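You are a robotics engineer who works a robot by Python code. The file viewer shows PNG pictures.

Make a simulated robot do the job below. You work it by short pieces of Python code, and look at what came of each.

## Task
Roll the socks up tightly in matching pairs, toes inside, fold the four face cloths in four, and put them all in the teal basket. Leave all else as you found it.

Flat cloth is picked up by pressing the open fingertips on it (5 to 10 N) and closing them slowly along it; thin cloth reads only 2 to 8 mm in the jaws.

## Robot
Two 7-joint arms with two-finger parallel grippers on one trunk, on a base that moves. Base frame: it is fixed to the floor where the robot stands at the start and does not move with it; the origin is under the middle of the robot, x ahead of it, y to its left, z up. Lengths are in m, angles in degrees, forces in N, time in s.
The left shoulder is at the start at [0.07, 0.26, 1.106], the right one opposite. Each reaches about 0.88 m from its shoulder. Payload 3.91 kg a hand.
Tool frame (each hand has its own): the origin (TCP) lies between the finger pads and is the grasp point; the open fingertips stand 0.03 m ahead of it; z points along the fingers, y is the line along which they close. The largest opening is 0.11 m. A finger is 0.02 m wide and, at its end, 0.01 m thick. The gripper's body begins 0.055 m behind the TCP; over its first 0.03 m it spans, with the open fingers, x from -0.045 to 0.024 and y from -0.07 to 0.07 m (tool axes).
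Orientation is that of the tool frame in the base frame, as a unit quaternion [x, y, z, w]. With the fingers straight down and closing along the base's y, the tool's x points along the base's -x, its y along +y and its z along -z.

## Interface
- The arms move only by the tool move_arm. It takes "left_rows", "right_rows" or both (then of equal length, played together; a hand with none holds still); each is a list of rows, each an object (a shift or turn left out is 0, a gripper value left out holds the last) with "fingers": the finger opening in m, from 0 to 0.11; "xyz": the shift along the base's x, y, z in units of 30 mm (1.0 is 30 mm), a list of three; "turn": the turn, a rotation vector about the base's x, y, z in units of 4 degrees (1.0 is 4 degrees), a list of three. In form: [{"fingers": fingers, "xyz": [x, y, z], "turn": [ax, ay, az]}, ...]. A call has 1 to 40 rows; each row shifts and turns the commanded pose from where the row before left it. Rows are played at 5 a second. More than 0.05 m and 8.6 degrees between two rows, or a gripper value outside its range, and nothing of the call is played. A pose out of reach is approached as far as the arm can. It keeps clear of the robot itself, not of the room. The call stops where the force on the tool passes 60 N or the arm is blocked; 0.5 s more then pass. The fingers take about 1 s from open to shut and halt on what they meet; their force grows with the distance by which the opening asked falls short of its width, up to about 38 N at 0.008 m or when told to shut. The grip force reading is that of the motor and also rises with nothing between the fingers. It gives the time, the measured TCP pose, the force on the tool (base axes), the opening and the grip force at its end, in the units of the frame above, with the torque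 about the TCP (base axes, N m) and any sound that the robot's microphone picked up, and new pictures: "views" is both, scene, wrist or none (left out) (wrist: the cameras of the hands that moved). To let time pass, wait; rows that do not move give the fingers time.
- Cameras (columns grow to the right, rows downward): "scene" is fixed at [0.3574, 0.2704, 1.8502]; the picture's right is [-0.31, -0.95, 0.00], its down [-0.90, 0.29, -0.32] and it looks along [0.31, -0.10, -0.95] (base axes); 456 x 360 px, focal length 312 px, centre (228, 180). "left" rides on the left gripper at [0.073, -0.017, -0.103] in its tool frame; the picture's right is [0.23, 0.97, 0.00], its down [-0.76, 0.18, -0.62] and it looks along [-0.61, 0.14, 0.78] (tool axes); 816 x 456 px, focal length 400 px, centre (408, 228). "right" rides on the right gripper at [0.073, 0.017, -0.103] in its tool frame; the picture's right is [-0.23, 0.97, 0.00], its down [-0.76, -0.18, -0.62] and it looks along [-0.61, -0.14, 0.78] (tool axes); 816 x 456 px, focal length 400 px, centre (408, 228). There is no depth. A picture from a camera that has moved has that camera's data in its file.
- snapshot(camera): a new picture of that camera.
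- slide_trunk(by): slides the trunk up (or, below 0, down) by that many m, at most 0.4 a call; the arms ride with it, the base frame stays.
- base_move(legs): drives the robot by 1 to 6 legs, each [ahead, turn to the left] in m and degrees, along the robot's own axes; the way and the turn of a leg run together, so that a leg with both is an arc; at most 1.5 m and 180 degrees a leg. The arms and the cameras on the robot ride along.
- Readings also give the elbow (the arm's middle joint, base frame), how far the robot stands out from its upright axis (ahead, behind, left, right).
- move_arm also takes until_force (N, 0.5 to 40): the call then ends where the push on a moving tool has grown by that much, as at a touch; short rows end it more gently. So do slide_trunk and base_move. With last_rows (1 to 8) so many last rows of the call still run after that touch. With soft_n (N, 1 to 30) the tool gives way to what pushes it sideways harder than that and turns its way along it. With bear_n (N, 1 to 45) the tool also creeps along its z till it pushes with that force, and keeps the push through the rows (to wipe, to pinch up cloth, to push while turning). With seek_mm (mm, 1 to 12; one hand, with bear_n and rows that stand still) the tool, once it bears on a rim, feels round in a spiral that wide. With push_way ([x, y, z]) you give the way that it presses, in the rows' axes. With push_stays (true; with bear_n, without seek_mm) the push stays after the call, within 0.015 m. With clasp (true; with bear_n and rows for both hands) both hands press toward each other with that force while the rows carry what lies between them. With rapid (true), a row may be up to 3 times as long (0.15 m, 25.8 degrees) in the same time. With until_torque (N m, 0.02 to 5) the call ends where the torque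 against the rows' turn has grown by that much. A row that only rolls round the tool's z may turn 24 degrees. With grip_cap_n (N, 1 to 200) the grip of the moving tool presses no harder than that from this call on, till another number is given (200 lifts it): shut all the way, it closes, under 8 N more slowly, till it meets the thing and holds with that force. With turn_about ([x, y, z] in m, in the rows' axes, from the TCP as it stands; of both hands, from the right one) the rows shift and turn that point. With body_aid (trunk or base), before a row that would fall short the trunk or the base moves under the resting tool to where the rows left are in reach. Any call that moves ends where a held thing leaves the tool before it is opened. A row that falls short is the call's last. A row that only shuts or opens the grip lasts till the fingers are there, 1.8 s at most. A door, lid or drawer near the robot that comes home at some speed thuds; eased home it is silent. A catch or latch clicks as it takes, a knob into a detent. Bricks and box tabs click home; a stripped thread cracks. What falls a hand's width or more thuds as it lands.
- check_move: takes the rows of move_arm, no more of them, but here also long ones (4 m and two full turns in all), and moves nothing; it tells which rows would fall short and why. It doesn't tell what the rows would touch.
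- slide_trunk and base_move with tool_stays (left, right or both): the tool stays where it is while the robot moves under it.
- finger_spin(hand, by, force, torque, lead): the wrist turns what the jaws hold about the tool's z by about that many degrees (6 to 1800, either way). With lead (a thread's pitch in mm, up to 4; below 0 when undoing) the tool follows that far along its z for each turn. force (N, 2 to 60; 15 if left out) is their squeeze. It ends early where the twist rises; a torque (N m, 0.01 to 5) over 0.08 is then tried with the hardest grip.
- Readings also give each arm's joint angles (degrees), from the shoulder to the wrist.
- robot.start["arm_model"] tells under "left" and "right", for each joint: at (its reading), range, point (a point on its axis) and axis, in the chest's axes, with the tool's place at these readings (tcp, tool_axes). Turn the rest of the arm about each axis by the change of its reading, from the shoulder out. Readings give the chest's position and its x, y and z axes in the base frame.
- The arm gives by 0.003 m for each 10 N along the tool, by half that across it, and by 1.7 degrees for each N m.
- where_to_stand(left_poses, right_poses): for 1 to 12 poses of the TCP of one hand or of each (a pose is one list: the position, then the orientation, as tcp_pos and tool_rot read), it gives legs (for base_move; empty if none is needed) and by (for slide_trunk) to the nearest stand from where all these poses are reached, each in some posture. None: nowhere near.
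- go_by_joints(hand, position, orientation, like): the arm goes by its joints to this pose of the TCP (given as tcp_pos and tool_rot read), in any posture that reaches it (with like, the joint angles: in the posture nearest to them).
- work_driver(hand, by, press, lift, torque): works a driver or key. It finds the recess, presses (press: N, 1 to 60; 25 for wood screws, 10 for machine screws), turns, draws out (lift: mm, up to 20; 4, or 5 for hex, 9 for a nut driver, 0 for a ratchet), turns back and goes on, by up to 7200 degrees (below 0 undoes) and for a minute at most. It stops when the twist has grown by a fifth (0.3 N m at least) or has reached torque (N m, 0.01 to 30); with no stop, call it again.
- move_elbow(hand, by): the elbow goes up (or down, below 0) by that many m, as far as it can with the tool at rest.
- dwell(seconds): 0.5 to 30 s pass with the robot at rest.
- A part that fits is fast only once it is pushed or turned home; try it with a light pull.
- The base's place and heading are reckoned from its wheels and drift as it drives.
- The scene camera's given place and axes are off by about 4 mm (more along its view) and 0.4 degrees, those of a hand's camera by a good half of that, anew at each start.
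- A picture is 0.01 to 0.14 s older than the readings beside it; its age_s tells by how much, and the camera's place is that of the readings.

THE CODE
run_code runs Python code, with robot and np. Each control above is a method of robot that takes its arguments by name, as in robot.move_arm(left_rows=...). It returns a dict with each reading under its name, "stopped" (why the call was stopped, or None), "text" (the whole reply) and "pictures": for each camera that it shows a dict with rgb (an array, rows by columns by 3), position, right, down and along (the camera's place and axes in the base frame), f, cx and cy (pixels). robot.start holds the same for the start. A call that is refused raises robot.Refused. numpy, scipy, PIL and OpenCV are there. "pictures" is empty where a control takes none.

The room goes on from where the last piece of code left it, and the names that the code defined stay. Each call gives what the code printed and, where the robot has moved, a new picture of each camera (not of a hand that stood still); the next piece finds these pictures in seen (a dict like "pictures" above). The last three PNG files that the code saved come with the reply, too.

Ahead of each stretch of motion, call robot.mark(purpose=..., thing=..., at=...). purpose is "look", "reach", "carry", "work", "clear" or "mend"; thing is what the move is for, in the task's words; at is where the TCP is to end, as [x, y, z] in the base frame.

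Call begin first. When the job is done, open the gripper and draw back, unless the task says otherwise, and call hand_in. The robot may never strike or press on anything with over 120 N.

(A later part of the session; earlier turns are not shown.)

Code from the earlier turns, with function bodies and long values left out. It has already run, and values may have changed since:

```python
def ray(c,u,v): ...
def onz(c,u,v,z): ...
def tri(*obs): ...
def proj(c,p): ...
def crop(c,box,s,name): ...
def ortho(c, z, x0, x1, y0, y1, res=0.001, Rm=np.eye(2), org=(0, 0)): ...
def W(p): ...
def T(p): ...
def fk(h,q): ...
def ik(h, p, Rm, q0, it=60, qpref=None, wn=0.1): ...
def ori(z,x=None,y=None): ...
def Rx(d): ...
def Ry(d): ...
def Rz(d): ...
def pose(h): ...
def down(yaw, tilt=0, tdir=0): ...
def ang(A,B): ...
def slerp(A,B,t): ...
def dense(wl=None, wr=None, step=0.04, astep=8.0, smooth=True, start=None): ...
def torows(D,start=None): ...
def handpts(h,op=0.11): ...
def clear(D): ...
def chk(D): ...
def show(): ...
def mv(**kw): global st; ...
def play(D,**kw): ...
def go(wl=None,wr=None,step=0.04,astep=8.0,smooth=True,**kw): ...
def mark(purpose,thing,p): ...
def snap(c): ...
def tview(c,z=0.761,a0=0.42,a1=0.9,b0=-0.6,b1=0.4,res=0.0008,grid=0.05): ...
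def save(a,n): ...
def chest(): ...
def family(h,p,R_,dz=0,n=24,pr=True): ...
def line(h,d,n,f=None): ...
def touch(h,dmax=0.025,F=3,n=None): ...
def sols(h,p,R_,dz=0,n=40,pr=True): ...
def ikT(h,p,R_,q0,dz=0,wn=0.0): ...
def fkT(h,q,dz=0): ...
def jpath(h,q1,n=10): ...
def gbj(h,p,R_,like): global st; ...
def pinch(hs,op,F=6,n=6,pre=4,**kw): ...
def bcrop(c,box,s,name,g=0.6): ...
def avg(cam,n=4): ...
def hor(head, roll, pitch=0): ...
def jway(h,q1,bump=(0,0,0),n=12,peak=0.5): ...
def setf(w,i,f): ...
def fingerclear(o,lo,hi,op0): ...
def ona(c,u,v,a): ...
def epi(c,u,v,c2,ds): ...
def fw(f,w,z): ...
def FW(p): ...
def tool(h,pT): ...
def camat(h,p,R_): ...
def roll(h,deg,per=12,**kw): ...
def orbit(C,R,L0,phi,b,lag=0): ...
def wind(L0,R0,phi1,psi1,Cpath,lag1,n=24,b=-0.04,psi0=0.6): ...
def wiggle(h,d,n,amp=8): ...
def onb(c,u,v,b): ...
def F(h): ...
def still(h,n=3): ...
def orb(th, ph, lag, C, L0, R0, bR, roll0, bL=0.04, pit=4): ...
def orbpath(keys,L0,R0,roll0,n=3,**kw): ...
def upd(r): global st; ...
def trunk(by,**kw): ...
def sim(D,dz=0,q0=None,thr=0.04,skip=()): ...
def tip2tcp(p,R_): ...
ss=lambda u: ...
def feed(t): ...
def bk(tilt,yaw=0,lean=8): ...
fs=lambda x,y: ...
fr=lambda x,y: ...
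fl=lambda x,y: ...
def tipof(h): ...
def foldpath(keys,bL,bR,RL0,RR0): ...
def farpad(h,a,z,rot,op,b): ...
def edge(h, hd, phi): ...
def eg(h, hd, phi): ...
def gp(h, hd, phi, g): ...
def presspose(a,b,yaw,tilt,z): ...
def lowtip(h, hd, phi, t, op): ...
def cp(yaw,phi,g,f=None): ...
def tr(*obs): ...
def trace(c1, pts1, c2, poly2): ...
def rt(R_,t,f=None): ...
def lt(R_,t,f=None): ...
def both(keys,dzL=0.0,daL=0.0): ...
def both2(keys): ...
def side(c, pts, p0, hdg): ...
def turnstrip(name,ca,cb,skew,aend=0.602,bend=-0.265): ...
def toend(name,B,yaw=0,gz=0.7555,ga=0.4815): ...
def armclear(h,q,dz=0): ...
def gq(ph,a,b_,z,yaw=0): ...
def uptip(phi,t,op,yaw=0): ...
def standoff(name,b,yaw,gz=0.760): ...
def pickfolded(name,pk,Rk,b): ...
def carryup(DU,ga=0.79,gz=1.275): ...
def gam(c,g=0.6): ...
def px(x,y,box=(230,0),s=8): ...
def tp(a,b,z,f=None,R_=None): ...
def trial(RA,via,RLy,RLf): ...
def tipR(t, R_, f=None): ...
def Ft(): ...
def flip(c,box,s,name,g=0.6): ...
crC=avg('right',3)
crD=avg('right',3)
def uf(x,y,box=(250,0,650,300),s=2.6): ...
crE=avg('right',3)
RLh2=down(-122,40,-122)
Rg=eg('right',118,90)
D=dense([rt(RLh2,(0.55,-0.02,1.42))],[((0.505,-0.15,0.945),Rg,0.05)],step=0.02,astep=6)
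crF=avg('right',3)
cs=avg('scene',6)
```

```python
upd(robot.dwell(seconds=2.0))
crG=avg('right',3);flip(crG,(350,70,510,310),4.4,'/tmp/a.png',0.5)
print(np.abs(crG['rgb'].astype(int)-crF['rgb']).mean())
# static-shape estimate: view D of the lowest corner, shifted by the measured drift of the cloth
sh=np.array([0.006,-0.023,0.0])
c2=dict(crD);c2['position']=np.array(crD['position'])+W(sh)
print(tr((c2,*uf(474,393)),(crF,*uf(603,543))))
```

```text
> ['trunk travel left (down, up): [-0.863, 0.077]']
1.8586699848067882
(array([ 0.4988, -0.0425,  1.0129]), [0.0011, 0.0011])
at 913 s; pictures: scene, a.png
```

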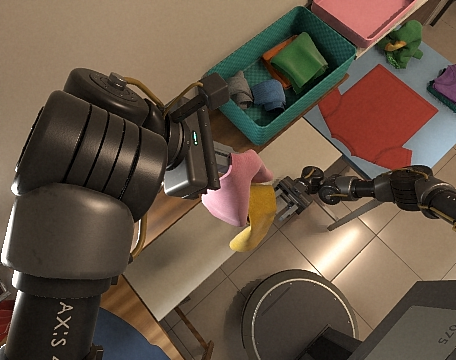

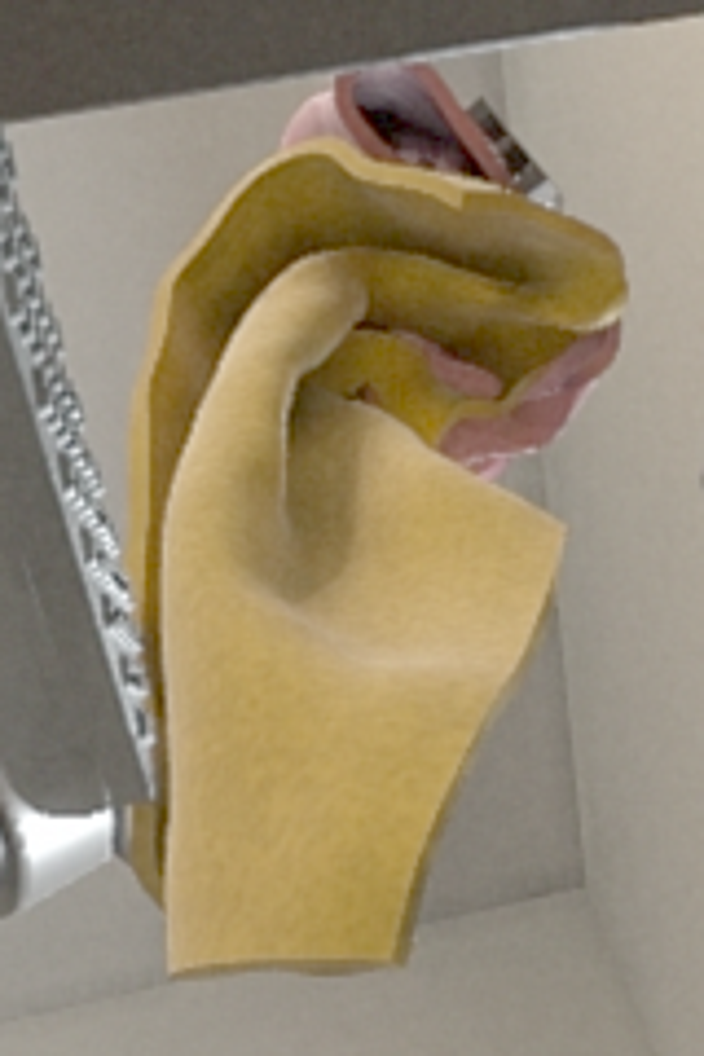

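```python
A0=np.array([0.499,-0.043,1.013])
for yaw,hd in [(45,112),(55,112),(65,108),(55,125)]:
    Rg=Rz(yaw)@eg('right',hd,90);z=Rg[:,2]
    tipT=A0+np.array([-0.004,0,0.022])+0.016*z
    w=[rt(slerp(pose('right')[1],Rg,0.6),tipT-0.07*z+[0.0,-0.02,-0.005],0.05),rt(Rg,tipT-0.06*z,0.05),rt(Rg,tipT,0.05)]
    D=dense(None,w,step=0.02,astep=7);print(yaw,hd,z.round(2),tipT.round(3));chk(D);sim(D)
```

```text
45 112 [-0.66  0.66  0.37] [ 0.485 -0.033  1.041]
rows 10 clear {} | every row is in reach
right q [ 55.  15. -99.  54.   0. 100.  58.] el [ 0.43 -0.34  1.14] err 0.0006 margin 0 {'shelf': (0.03, 6)}
55 112 [-0.76  0.53  0.37] [ 0.483 -0.034  1.041]
rows 11 clear {} | right hand would fall short: row 6, 7, 8 (row 6: joint 6 at its end (1 is at the shoulder); short by 0.005 m and 3.0 degrees; another posture of the arm reaches the last pose; with body_aid the robot looks for a place from which the rows are in reach)
right q [  59.    8. -105.   43.   -5.  113.   54.] el [ 0.45 -0.29  1.15] err 0.0144 margin 0 {'shelf': (0.004, 7), 'bFront': (0.024, 7), 'bLeft': (0.035, 10)}
65 108 [-0.86  0.4   0.31] [ 0.481 -0.037  1.04 ]
rows 13 clear {} | right hand would fall short: row 6, 7, 8, 9, 10 (row 6: joint 6 at its end (1 is at the shoulder); short by 0.004 m and 2.0 degrees; the last pose is in reach with the trunk moved by -0.1 m; with body_aid the robot looks for a place from which the rows are in reach)
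right q [  63.    5. -114.   42.   -4.  115.   53.] el [ 0.46 -0.28  1.17] err 0.0239 margin 0 {'table': (0.039, 0), 'shelf': (-0.028, 9), 'bFront': (-0.009, 9), 'bLeft': (0.003, 10)}
55 125 [-0.67  0.47  0.57] [ 0.484 -0.035  1.044]
rows 11 clear {} | right hand would fall short: row 5, 6, 7, 8 (row 5: joint 6 at its end (1 is at the shoulder); short by 0.007 m and 4.0 degrees; the last pose is in reach with the trunk moved by -0.1 m; with body_aid the robot looks for a place from which the rows are in reach)
right q [ 52.   8. -95.  43.  -9. 115.  57.] el [ 0.43 -0.3   1.12] err 0.0256 margin 0 {'table': (0.035, 0)}
at 913 s; pictures: scene
```

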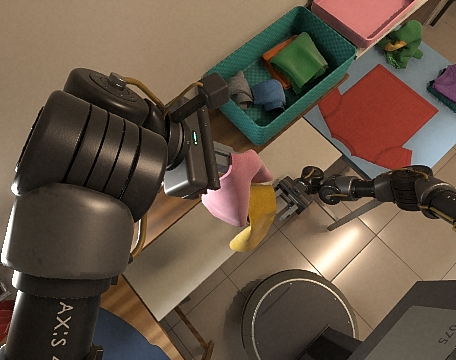

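```python
Rg=Rz(38)@eg('right',112,90);z=Rg[:,2]
tipT=A0+np.array([-0.002,0,0.02])+0.02*z
w=[rt(Rg,tipT-0.055*z,0.06)]
D=dense(None,w,step=0.02,astep=7);chk(D);sim(D)
mark('reach','yellow face cloth',tipT-0.03*z)
play(D);show()
crH=avg('right',2);flip(crH,(250,0,650,300),2.6,'/tmp/r.png',0.55)
print(uf(0,0),proj(crH,W(A0)))
```

```text
rows 6 clear {} | every row is in reach
right q [ 49.  15. -90.  43.  18. 106.  76.] el [ 0.41 -0.34  1.11] err 0.0 margin 9 {}
  > ["right joints allow a turn about the tool's z of: [100.0, -240.0]"]
left p [ 0.5606 -0.0026  1.4422] z [-0.34 -0.55 -0.77] x [-0.41 -0.65  0.64] op 0.0031 gf 38.1 F [-0.1 -1.6 -0.5] q [129.2, 12.6, -103.7, 73.1, -57.0, 70.4, -123.2] el [0.42 0.3  1.58]
right p [ 0.5337 -0.0905  1.0089] z [-0.57  0.73  0.38] x [-0.24  0.3  -0.92] op 0.0605 gf 0.1 F [ 1.2 -0.1 -1.4] q [48.3, 15.0, -89.2, 42.0, 20.1, 107.1, 78.4] el [ 0.41 -0.34  1.1 ]
t 914.9 chest z 1.3526 stopped None []
(650.0, 300.0) [389.3171  92.5218]
at 915 s; pictures: scene, right, r.png
```

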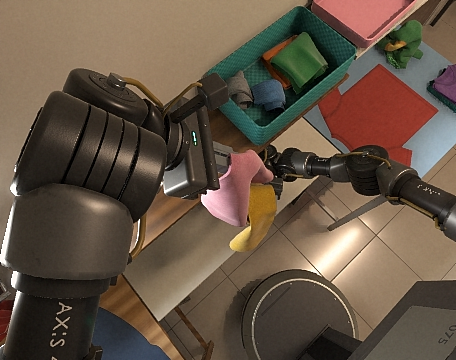

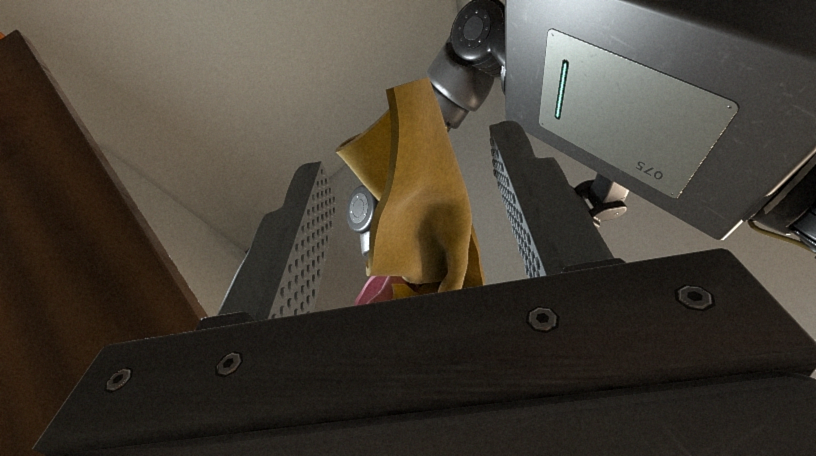

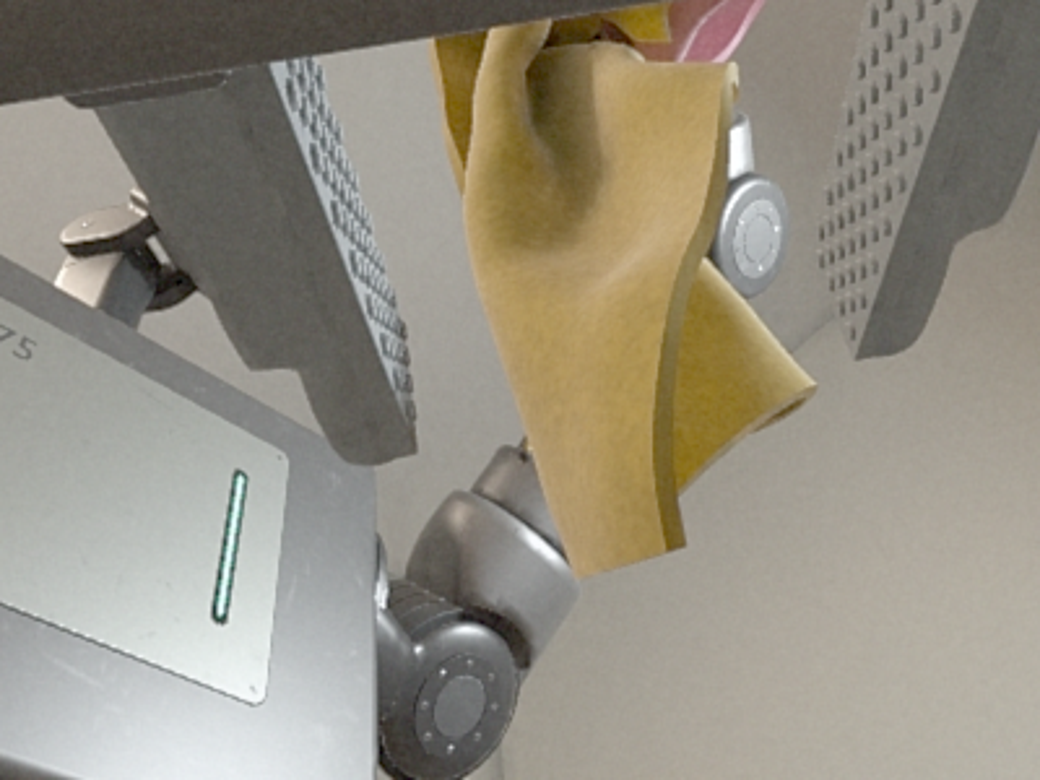

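```python
print(tr((crF,*uf(603,543)),(crH,*uf(680,547))),tr((crF,*uf(465,548)),(crH,*uf(583,577))))
tipT2=tipT+np.array([-0.003,-0.002,0.001])
go(None,[rt(Rg,tipT2,0.06)],step=0.015)
mv(right_rows=[{'fingers':0.0},{}]);show()
cr=avg('right',2);flip(cr,(250,0,650,300),2.6,'/tmp/r.png',0.55)
```

```text
(array([ 0.4998, -0.0447,  1.0101]), [0.0001, 0.0001]) (array([ 0.4681, -0.0267,  1.0381]), [0.0006, 0.0006])
  > ["right joints allow a turn about the tool's z of: [170.0, -250.0]"]
  > ["right joints allow a turn about the tool's z of: [170.0, -250.0]"]
left p [ 0.5604 -0.0032  1.4422] z [-0.34 -0.55 -0.77] x [-0.41 -0.65  0.64] op 0.0031 gf 38.4 F [-0.  -1.5 -0.7] q [129.2, 12.6, -103.7, 73.1, -57.0, 70.4, -123.2] el [0.42 0.3  1.58]
right p [ 0.4999 -0.053   1.0292] z [-0.57  0.73  0.37] x [-0.23  0.3  -0.93] op 0.0031 gf 37.7 F [ 1.2 -0.1 -1.4] q [50.3, 18.7, -96.5, 58.6, 25.7, 93.0, 79.6] el [ 0.41 -0.36  1.11]
t 917.5 chest z 1.3526 stopped None []
at 918 s; pictures: scene, right, r.png
```

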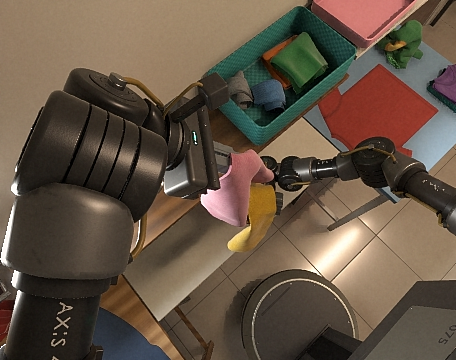

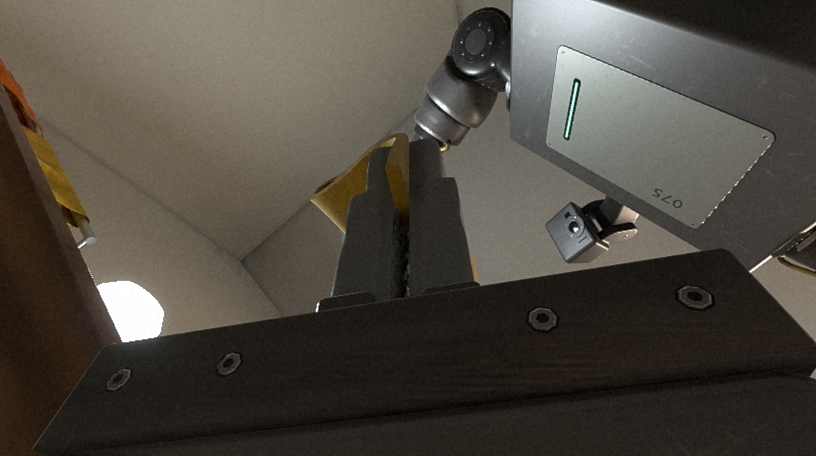

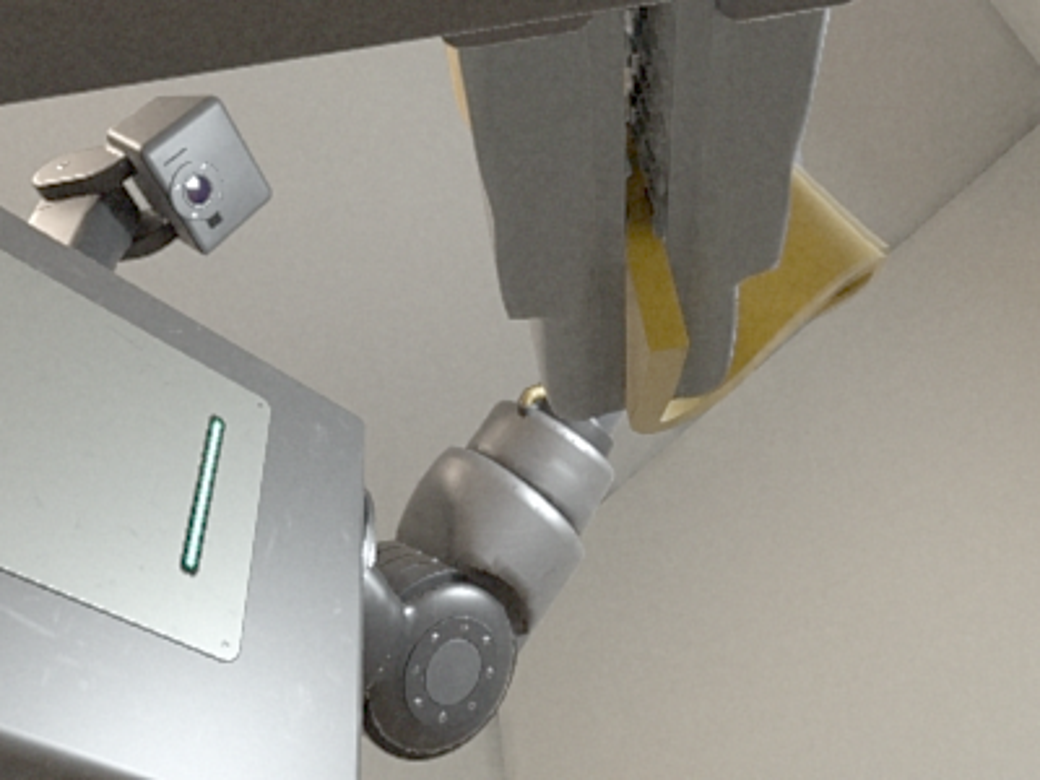

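```python
pl,Rl=pose('left');pr,Rr=pose('right')
RLe=down(-90,35,-90);RRe=eg('right',48,90)
wl=[rt(slerp(Rl,RLe,0.3),(0.53,0.10,1.42)),rt(slerp(Rl,RLe,0.7),(0.51,0.25,1.42)),rt(RLe,(0.50,0.35,1.42))]
wr=[rt(slerp(Rr,RRe,0.35),(0.485,-0.15,1.13)),rt(slerp(Rr,RRe,0.75),(0.485,-0.215,1.29)),rt(RRe,(0.49,-0.215,1.42))]
D=dense(wl,wr,step=0.024,astep=6);chk(D);sim(D)
print([round(float(np.linalg.norm((l[0]+0.015*l[1][:,2])-(r_[0]+0.015*r_[1][:,2]))),3) for l,r_ in zip(D['left'],D['right'])])
```

```text
rows 21 clear {('right', 'shelf'): (-0.022, 4), ('right', 'bFront'): (-0.006, 4)} | every row is in reach
left q [ 156.   51. -132.   89.  -84.   67. -143.] el [0.25 0.53 1.58] err 0.0 margin 0 {}
right q [ 157.   53. -134.  113.  -23.   56.   97.] el [ 0.25 -0.56  1.57] err 0.0 margin 8 {'shelf': (-0.022, 4), 'bFront': (-0.006, 4), 'bLeft': (0.037, 3)}
[0.393, 0.386, 0.384, 0.385, 0.389, 0.397, 0.406, 0.412, 0.418, 0.427, 0.439, 0.452, 0.468, 0.486, 0.503, 0.516, 0.527, 0.54, 0.554, 0.569, 0.585]
at 918 s; pictures: scene
```

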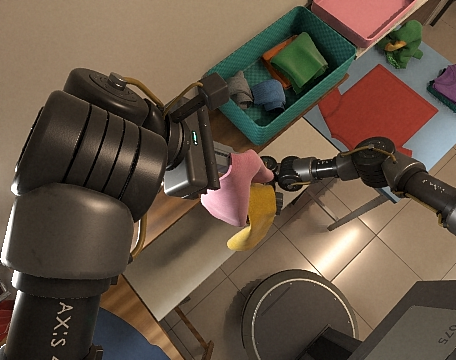

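```python
RLe=down(-90,48,-90);RRe=eg('right',48,90)
wl=[rt(slerp(Rl,RLe,0.15),(0.54,0.03,1.42)),rt(slerp(Rl,RLe,0.4),(0.53,0.13,1.41)),rt(slerp(Rl,RLe,0.75),(0.52,0.25,1.39)),rt(RLe,(0.52,0.345,1.38))]
wr=[rt(Rz(6)@eg('right',100,90),(0.475,-0.08,1.05)),rt(eg('right',82,90),(0.48,-0.17,1.16)),rt(eg('right',62,90),(0.49,-0.215,1.29)),rt(RRe,(0.50,-0.215,1.41))]
D=dense(wl,wr,step=0.024,astep=6.5);chk(D);sim(D)
print([round(float(np.linalg.norm((l[0]+0.015*l[1][:,2])-(r_[0]+0.015*r_[1][:,2]))),3) for l,r_ in zip(D['left'],D['right'])])
```

```text
rows 23 clear {} | every row is in reach
left q [ 139.   62. -114.   90.  -80.   63. -138.] el [0.27 0.57 1.5 ] err 0.0 margin 4 {}
right q [ 144.   57. -116.  112.  -39.   54.   91.] el [ 0.28 -0.57  1.53] err 0.0 margin 20 {}
[0.402, 0.403, 0.404, 0.407, 0.408, 0.405, 0.401, 0.399, 0.4, 0.405, 0.412, 0.42, 0.428, 0.439, 0.452, 0.468, 0.486, 0.503, 0.517, 0.532, 0.548, 0.565, 0.583]
at 918 s; pictures: scene
```

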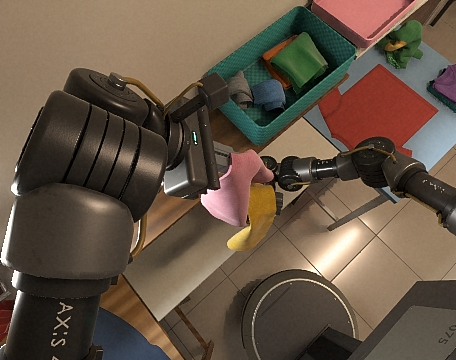

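```python
mark('mend','yellow face cloth',wr[-1][0])
play(D);show()
cs=avg('scene',8);bcrop(cs,(70,110,370,350),3.8,'/tmp/s.png',0.9)
```

```text
> ["left joints allow a turn about the tool's z of: [50.0, -310.0]", "right joints allow a turn about the tool's z of: [80.0, -270.0]"]
left p [0.5184 0.3648 1.4003] z [-0.01 -0.74 -0.67] x [-0.   -0.67  0.74] op 0.0031 gf 38.0 F [ -0.6 -16.6   0.5] q [144.9, 61.5, -123.0, 91.9, -71.8, 65.7, -133.8] el [0.26 0.57 1.51]
right p [ 0.4986 -0.2308  1.4303] z [ 0.    0.74 -0.68] x [ 0.01 -0.68 -0.74] op 0.0031 gf 37.8 F [ 0.6 15.  -0.9] q [139.9, 56.9, -108.7, 111.9, -43.8, 52.5, 89.5] el [ 0.29 -0.57  1.52]
t 923.3 chest z 1.3526 stopped None []
at 924 s; pictures: scene, right, left, s.png
```

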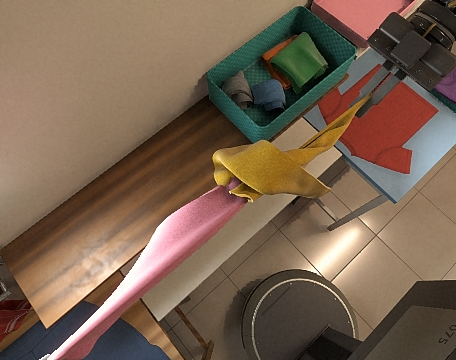

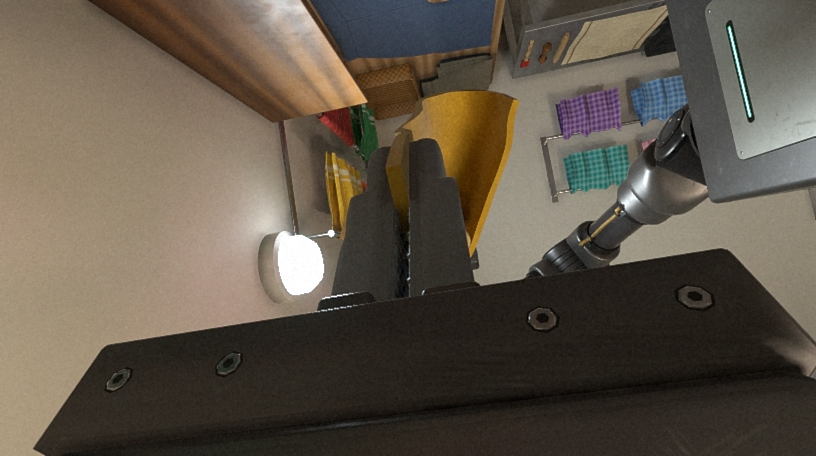

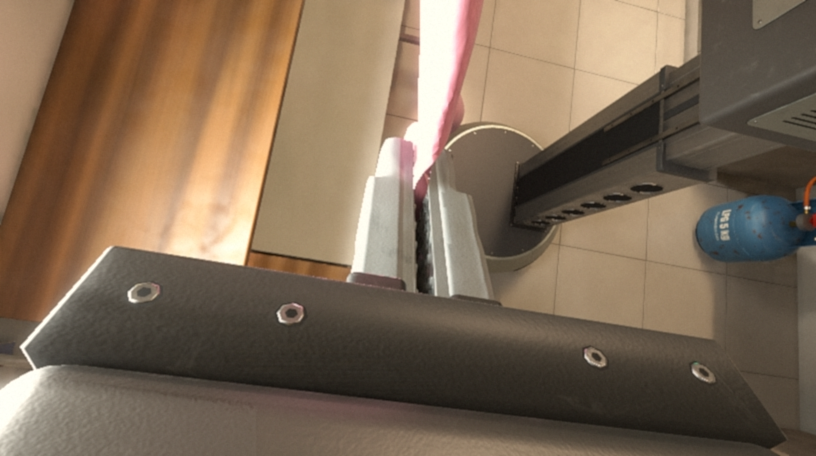

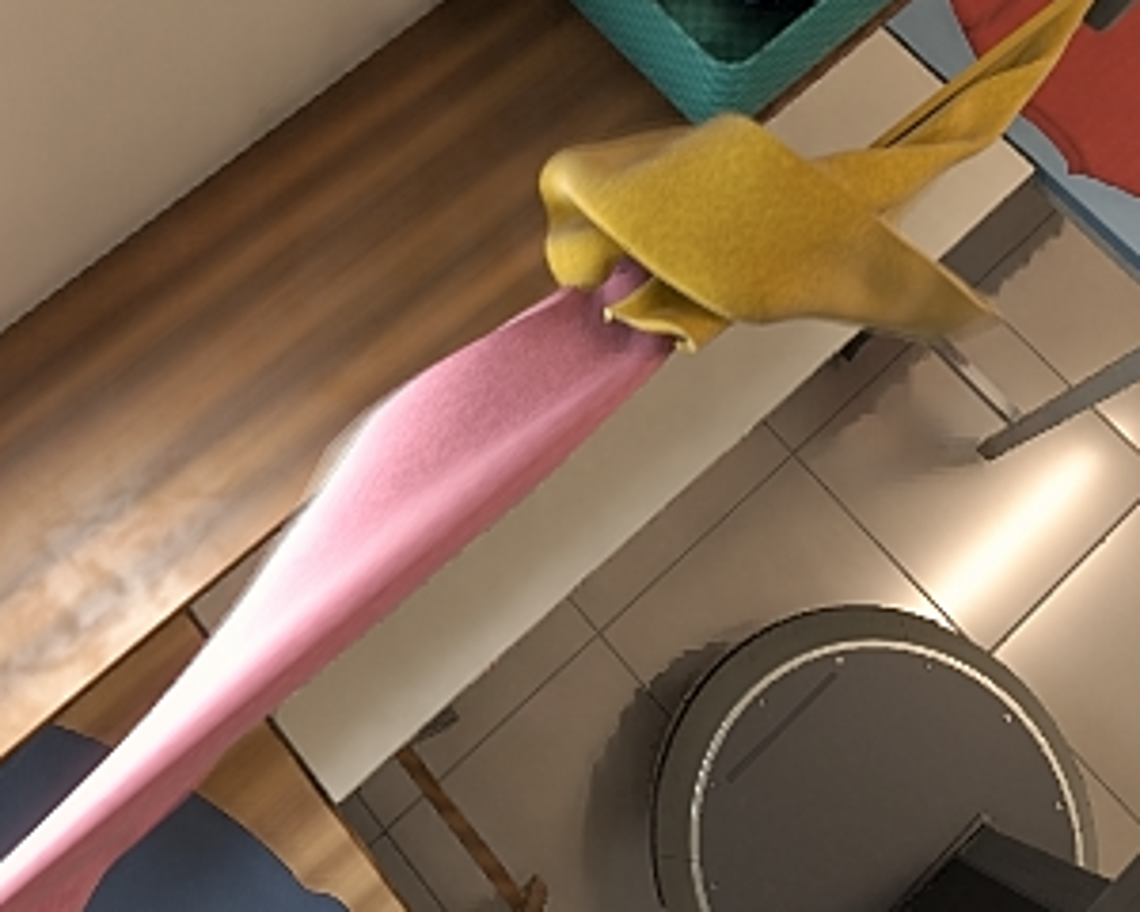

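```python
cs=avg('scene',12);bcrop(cs,(195,90,380,225),6.2,'/tmp/s.png',0.8)
cr=avg('right',3);flip(cr,(330,60,560,280),4.4,'/tmp/r.png',0.55)
print(T(robot.dwell(seconds=0.5)['right_wrist_force']))
```

```text
[ 0.4083 15.2959 -1.5   ]
at 926 s; pictures: scene, s.png, r.png
```

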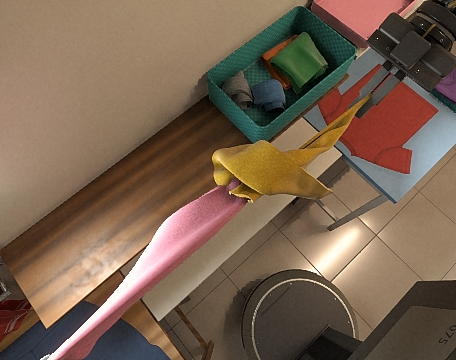

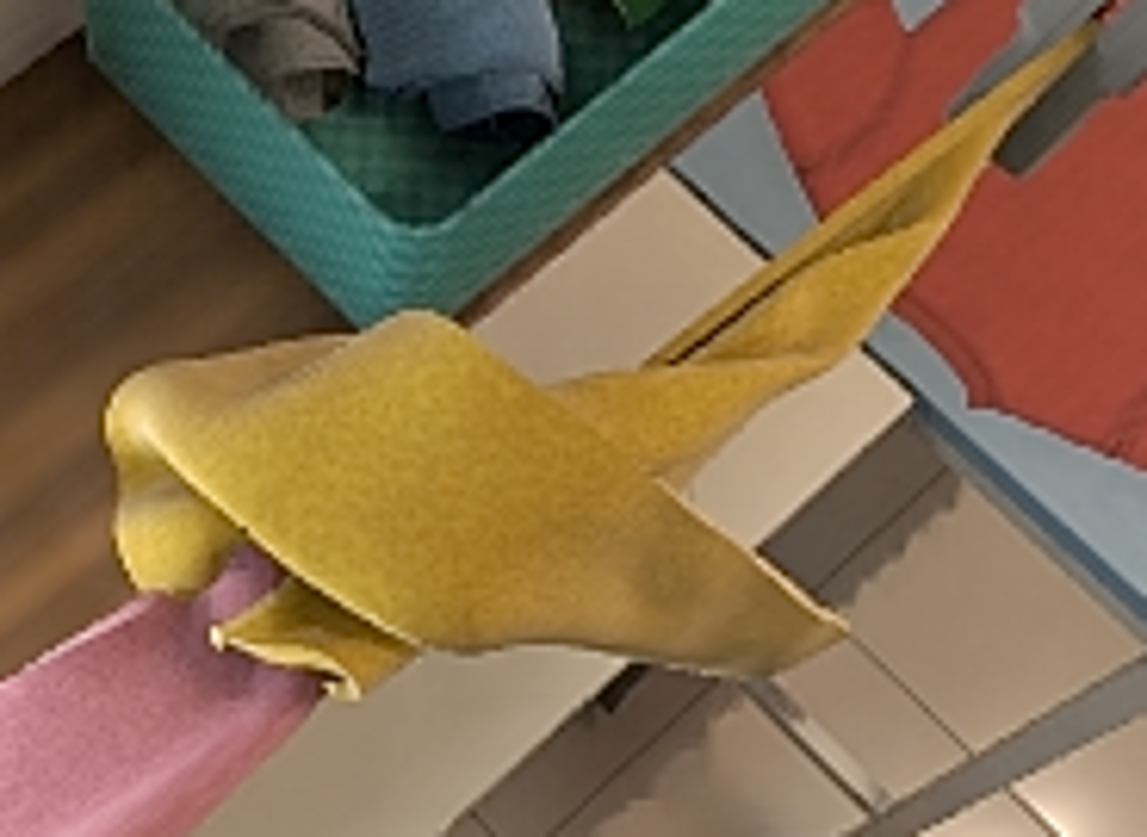

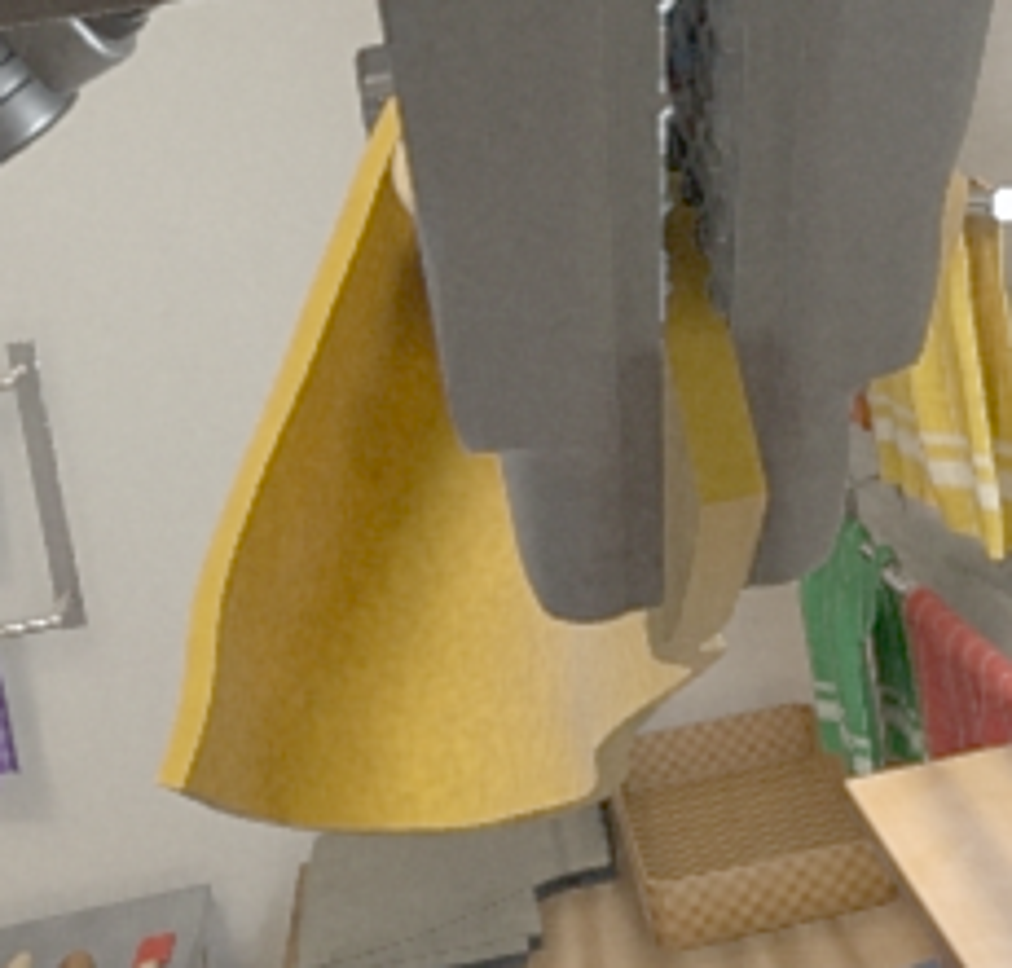

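```python
mark('mend','yellow face cloth',pose('right')[0]+[0,-0.04,0])
prev=15.3
for k in range(9):
    r=mv(right_rows=line('right',(0,-0.005,0),1),left_rows=line('left',(0,0.005,0),1));f=Ft();print(f,r['stopped'])
    if r['stopped'] or f[1]<prev+1.0 or f[1]>50:break
    prev=f[1]
show()
cs=avg('scene',4);bcrop(cs,(185,80,390,235),5.6,'/tmp/s.png',0.8)
```

```text
> ["left joints allow a turn about the tool's z of: [40.0, -310.0]", "right joints allow a turn about the tool's z of: [80.0, -270.0]"]
(array([ 0.7, 18.4, -1.4]), 18.5, 0.0031, 0.0031) None
  > ["left joints allow a turn about the tool's z of: [40.0, -310.0]", "right joints allow a turn about the tool's z of: [90.0, -260.0]"]
(array([ 0.6, 21.8, -1.8]), 21.9, 0.0031, 0.0031) None
  > ["left joints allow a turn about the tool's z of: [40.0, -310.0]", "right joints allow a turn about the tool's z of: [90.0, -260.0]"]
(array([ 0.8, 25.8, -1.7]), 25.9, 0.0031, 0.0031) None
  > ["left joints allow a turn about the tool's z of: [40.0, -310.0]", "right joints allow a turn about the tool's z of: [90.0, -260.0]"]
(array([ 1.1, 31. , -2. ]), 31.1, 0.0031, 0.0031) None
  > ["left joints allow a turn about the tool's z of: [40.0, -320.0]", "right joints allow a turn about the tool's z of: [90.0, -260.0]"]
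(array([ 0.9, 36.4, -2.4]), 36.5, 0.0031, 0.0031) None
  > ["left joints allow a turn about the tool's z of: [30.0, -320.0]", "right joints allow a turn about the tool's z of: [90.0, -260.0]"]
(array([ 1. , 37.9, -2.5]), 38.0, 0.0031, 0.0027) None
  > ["left joints allow a turn about the tool's z of: [30.0, -320.0]", "right joints allow a turn about the tool's z of: [90.0, -260.0]"]
(array([ 1. , 41. , -2.7]), 41.1, 0.0031, 0.0027) None
  > ["left joints allow a turn about the tool's z of: [30.0, -320.0]", "right joints allow a turn about the tool's z of: [90.0, -260.0]"]
(array([ 1.4, 44.8, -2.8]), 44.9, 0.0031, 0.0027) None
  > ["left joints allow a turn about the tool's z of: [20.0, -320.0]", "right joints allow a turn about the tool's z of: [90.0, -260.0]"]
(array([ 1.4, 46.8, -2.8]), 46.9, 0.0031, 0.0027) None
left p [0.5185 0.4005 1.4023] z [-0.01 -0.75 -0.66] x [-0.01 -0.66  0.75] op 0.0027 gf 38.3 F [ -1.4 -49.3   2.8] q [150.4, 58.3, -136.5, 84.7, -74.7, 72.9, -146.7] el [0.26 0.56 1.53]
right p [ 0.4984 -0.2687  1.4287] z [-0.    0.74 -0.67] x [ 0.02 -0.67 -0.74] op 0.0031 gf 37.8 F [ 1.4 46.8 -2.8] q [141.6, 60.1, -110.8, 109.5, -48.7, 56.4, 82.2] el [ 0.27 -0.59  1.51]
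t 931.7 chest z 1.3528 stopped None []
at 932 s; pictures: scene, right, left, s.png
```

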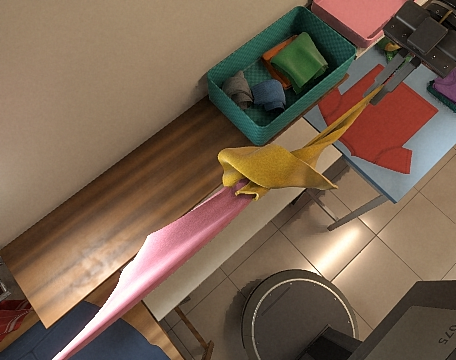

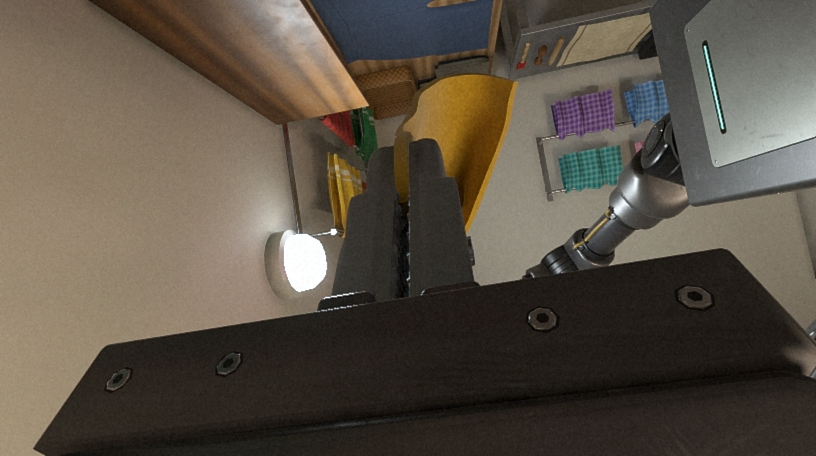

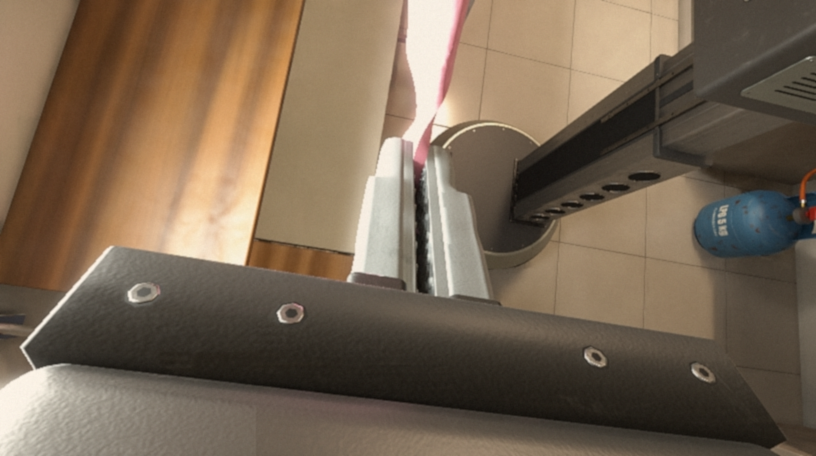

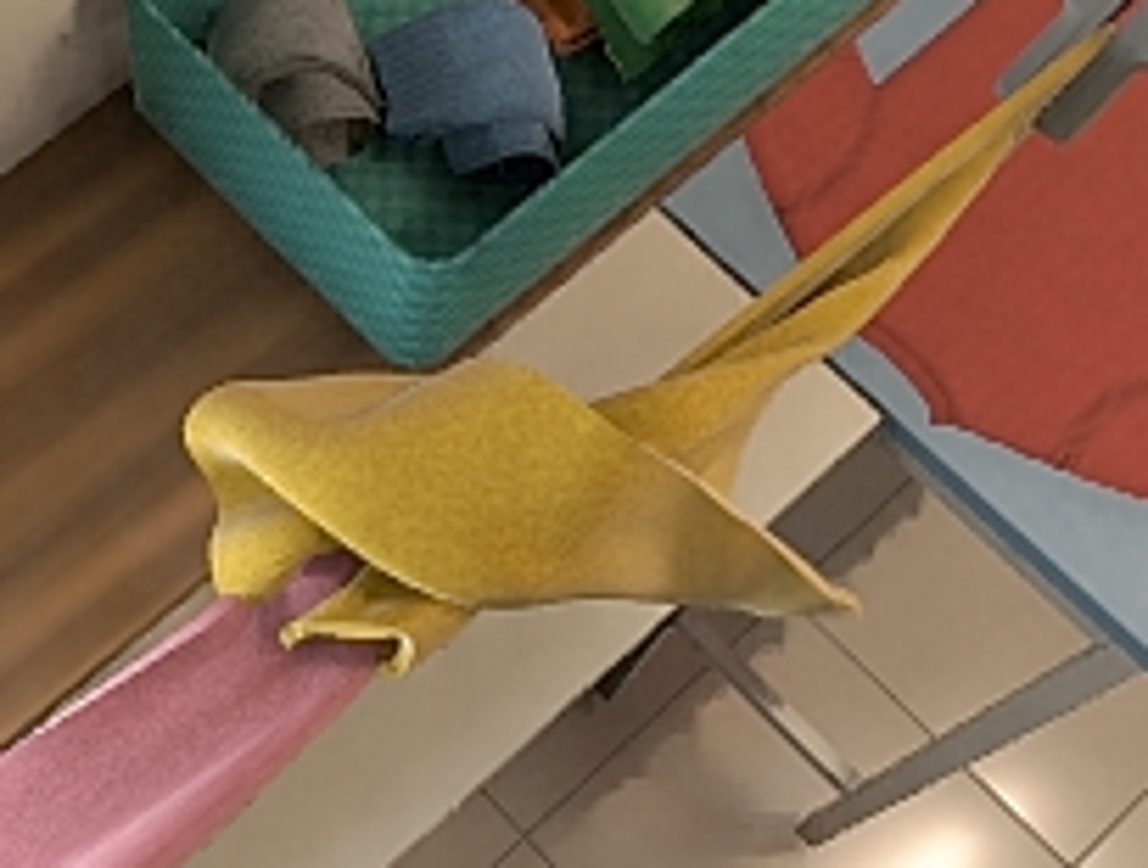

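```python
mark('mend','yellow face cloth',pose('right')[0]+[0,0.07,0])
r=mv(right_rows=line('right',(0,0.075,0),6),left_rows=line('left',(0,-0.075,0),6));print(Ft(),r['stopped'])
upd(robot.dwell(seconds=1.0));show()
cs=avg('scene',8);bcrop(cs,(170,100,350,240),6.4,'/tmp/s.png',0.8)
```

```text
> ["left joints allow a turn about the tool's z of: [60.0, -300.0]", "right joints allow a turn about the tool's z of: [80.0, -270.0]"]
(array([ 0.2, -0.1, -0.3]), 0.4, 0.0031, 0.0027) None
  > ['trunk travel left (down, up): [-0.863, 0.077]']
left p [0.5195 0.3372 1.4006] z [-0.   -0.74 -0.67] x [ 0.   -0.67  0.74] op 0.0027 gf 38.1 F [ 0.4 -1.7 -0.2] q [143.3, 62.2, -119.7, 96.9, -65.0, 63.0, -123.9] el [0.26 0.57 1.5 ]
right p [ 0.4996 -0.2067  1.4297] z [ 0.    0.74 -0.67] x [ 0.01 -0.67 -0.74] op 0.0031 gf 38.2 F [-0.1 -0.4 -0.5] q [137.6, 54.9, -106.2, 113.3, -41.3, 49.5, 93.8] el [ 0.3  -0.56  1.53]
t 934.7 chest z 1.3532 stopped None []
at 935 s; pictures: scene, right, left, s.png
```

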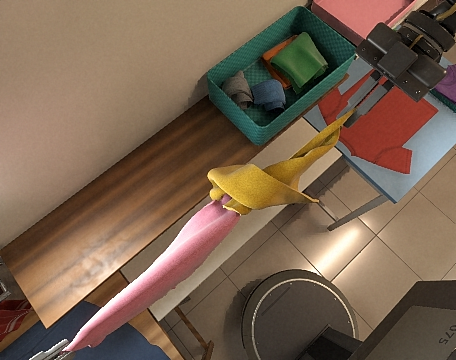

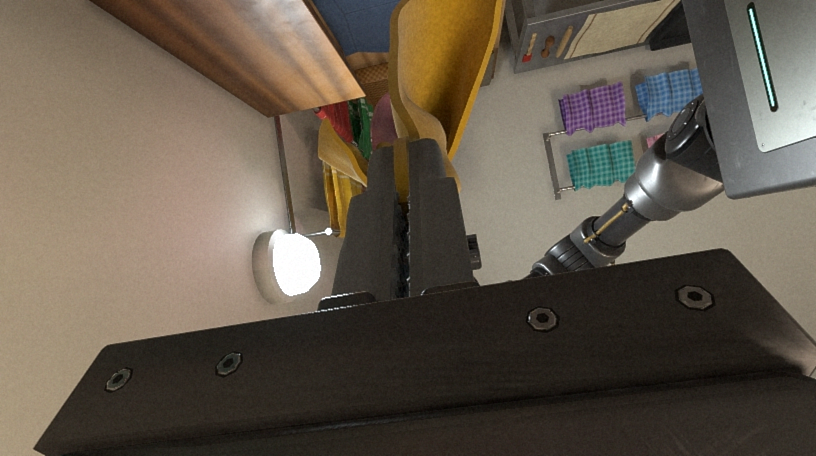

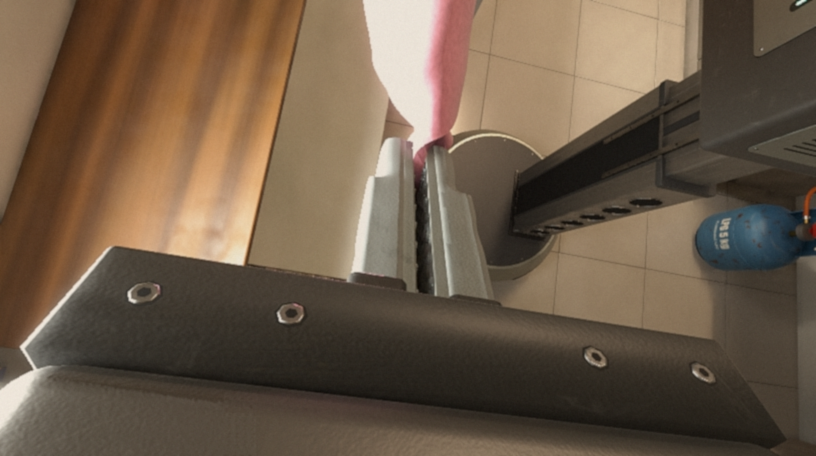

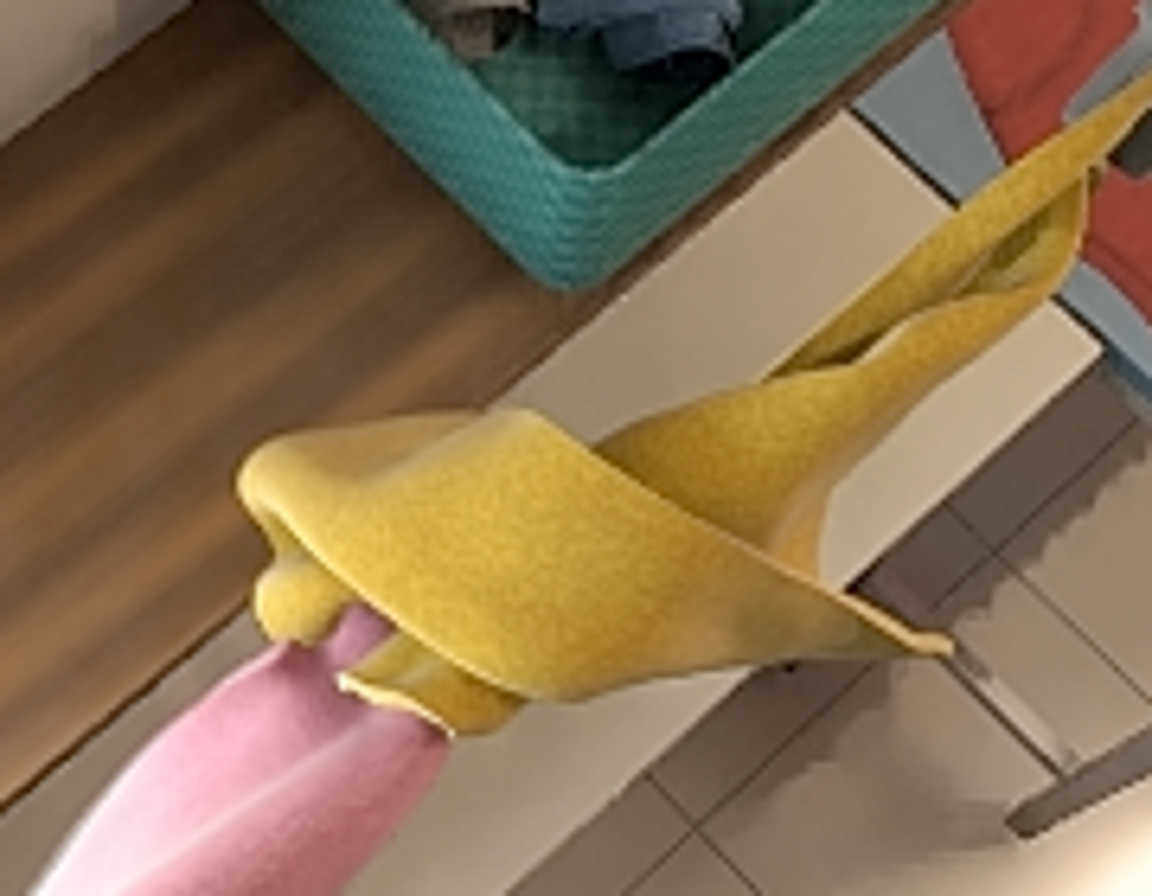

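```python
pl,Rl=pose('left');pr,Rr=pose('right')
RL9=down(-90,88,-90);RRe=eg('right',22,90)
wl=[rt(slerp(Rl,RL9,0.4),(0.515,0.22,1.25)),rt(slerp(Rl,RL9,0.8),(0.505,0.09,1.12)),rt(RL9,(0.50,0.0,1.06))]
wr=[rt(slerp(Rr,RRe,0.35),(0.50,-0.17,1.41)),rt(slerp(Rr,RRe,0.7),(0.495,-0.15,1.41)),rt(RRe,(0.49,-0.13,1.41))]
D=dense(wl,wr,step=0.026,astep=6.5);chk(D);o=sim(D)
print([round(float(np.linalg.norm((l[0]+0.015*l[1][:,2])-(r_[0]+0.015*r_[1][:,2]))),3) for l,r_ in zip(D['left'],D['right'])])
w2=[rt(RL9,(0.50,0.03,1.07),0.06),rt(down(-90,95,-90),(0.495,0.04,1.13),0.06),rt(down(-90,100,-90),(0.49,0.0,1.19),0.06)]
D2=dense(w2,None,step=0.02,start={'left':wl[-1]});sim(D2,q0=o)
```

```text
rows 18 clear {} | every row is in reach
left q [  66.   40. -114.  105.   18.   25. -121.] el [0.41 0.47 1.22] err 0.0 margin 25 {}
right q [ 147.   31. -110.  108.  -55.   52.   95.] el [ 0.32 -0.44  1.63] err 0.0 margin 23 {}
[0.507, 0.493, 0.48, 0.468, 0.457, 0.447, 0.437, 0.427, 0.418, 0.41, 0.405, 0.401, 0.399, 0.396, 0.393, 0.391, 0.391, 0.393]
left q [  70.   45. -108.  117.   23.   23. -115.] el [0.4  0.49 1.25] err 0.0 margin 27 {}
at 936 s; pictures: scene
```

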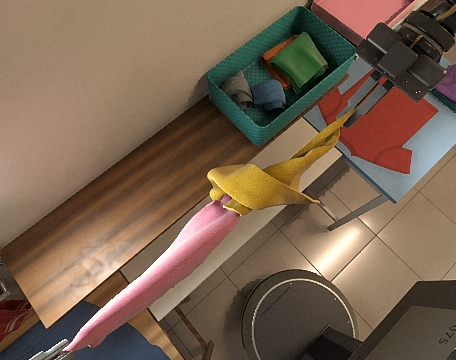

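```python
wl=[rt(slerp(Rl,RL9,0.4),(0.515,0.24,1.25)),rt(slerp(Rl,RL9,0.8),(0.505,0.14,1.12)),rt(RL9,(0.50,0.07,1.05))]
D=dense(wl,wr,step=0.026,astep=6.5)
mark('mend','pink face cloth',wl[-1][0]);play(D)
mark('clear','pink face cloth',(0.49,0.05,1.19))
mv(left_rows=[{'fingers':0.06},{}])
w2=[rt(down(-90,92,-90),(0.495,0.07,1.11),0.06),rt(down(-90,98,-90),(0.49,0.02,1.19),0.06)]
go(w2,None,step=0.02);upd(robot.dwell(seconds=1.0));show()
cl1=avg('left',3);bcrop(cl1,(240,0,560,300),3.4,'/tmp/l.png',0.85)
cs=avg('scene',4);bcrop(cs,(220,120,360,260),7,'/tmp/s.png',0.8)
```

```text
> ["left joints allow a turn about the tool's z of: [60.0, -310.0]", "right joints allow a turn about the tool's z of: [80.0, -280.0]"]
  > ["left joints allow a turn about the tool's z of: [60.0, -310.0]"]
  > ["left joints allow a turn about the tool's z of: [60.0, -290.0]"]
  > ['trunk travel left (down, up): [-0.863, 0.077]']
left p [0.4905 0.0501 1.1868] z [-0.   -0.99  0.14] x [-0.    0.14  0.99] op 0.0598 gf 0.1 F [-0.1 -1.5  0.2] q [72.2, 48.1, -108.5, 118.3, 21.1, 24.3, -114.0] el [0.39 0.51 1.26]
right p [ 0.4903 -0.1415  1.4384] z [ 0.    0.37 -0.93] x [-0.   -0.93 -0.37] op 0.0031 gf 37.8 F [-0.3 -1.  -0.2] q [147.6, 30.9, -109.9, 107.4, -55.3, 52.7, 94.9] el [ 0.32 -0.44  1.63]
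t 945.2 chest z 1.3524 stopped None []
at 946 s; pictures: scene, right, left, l.png, s.png
```

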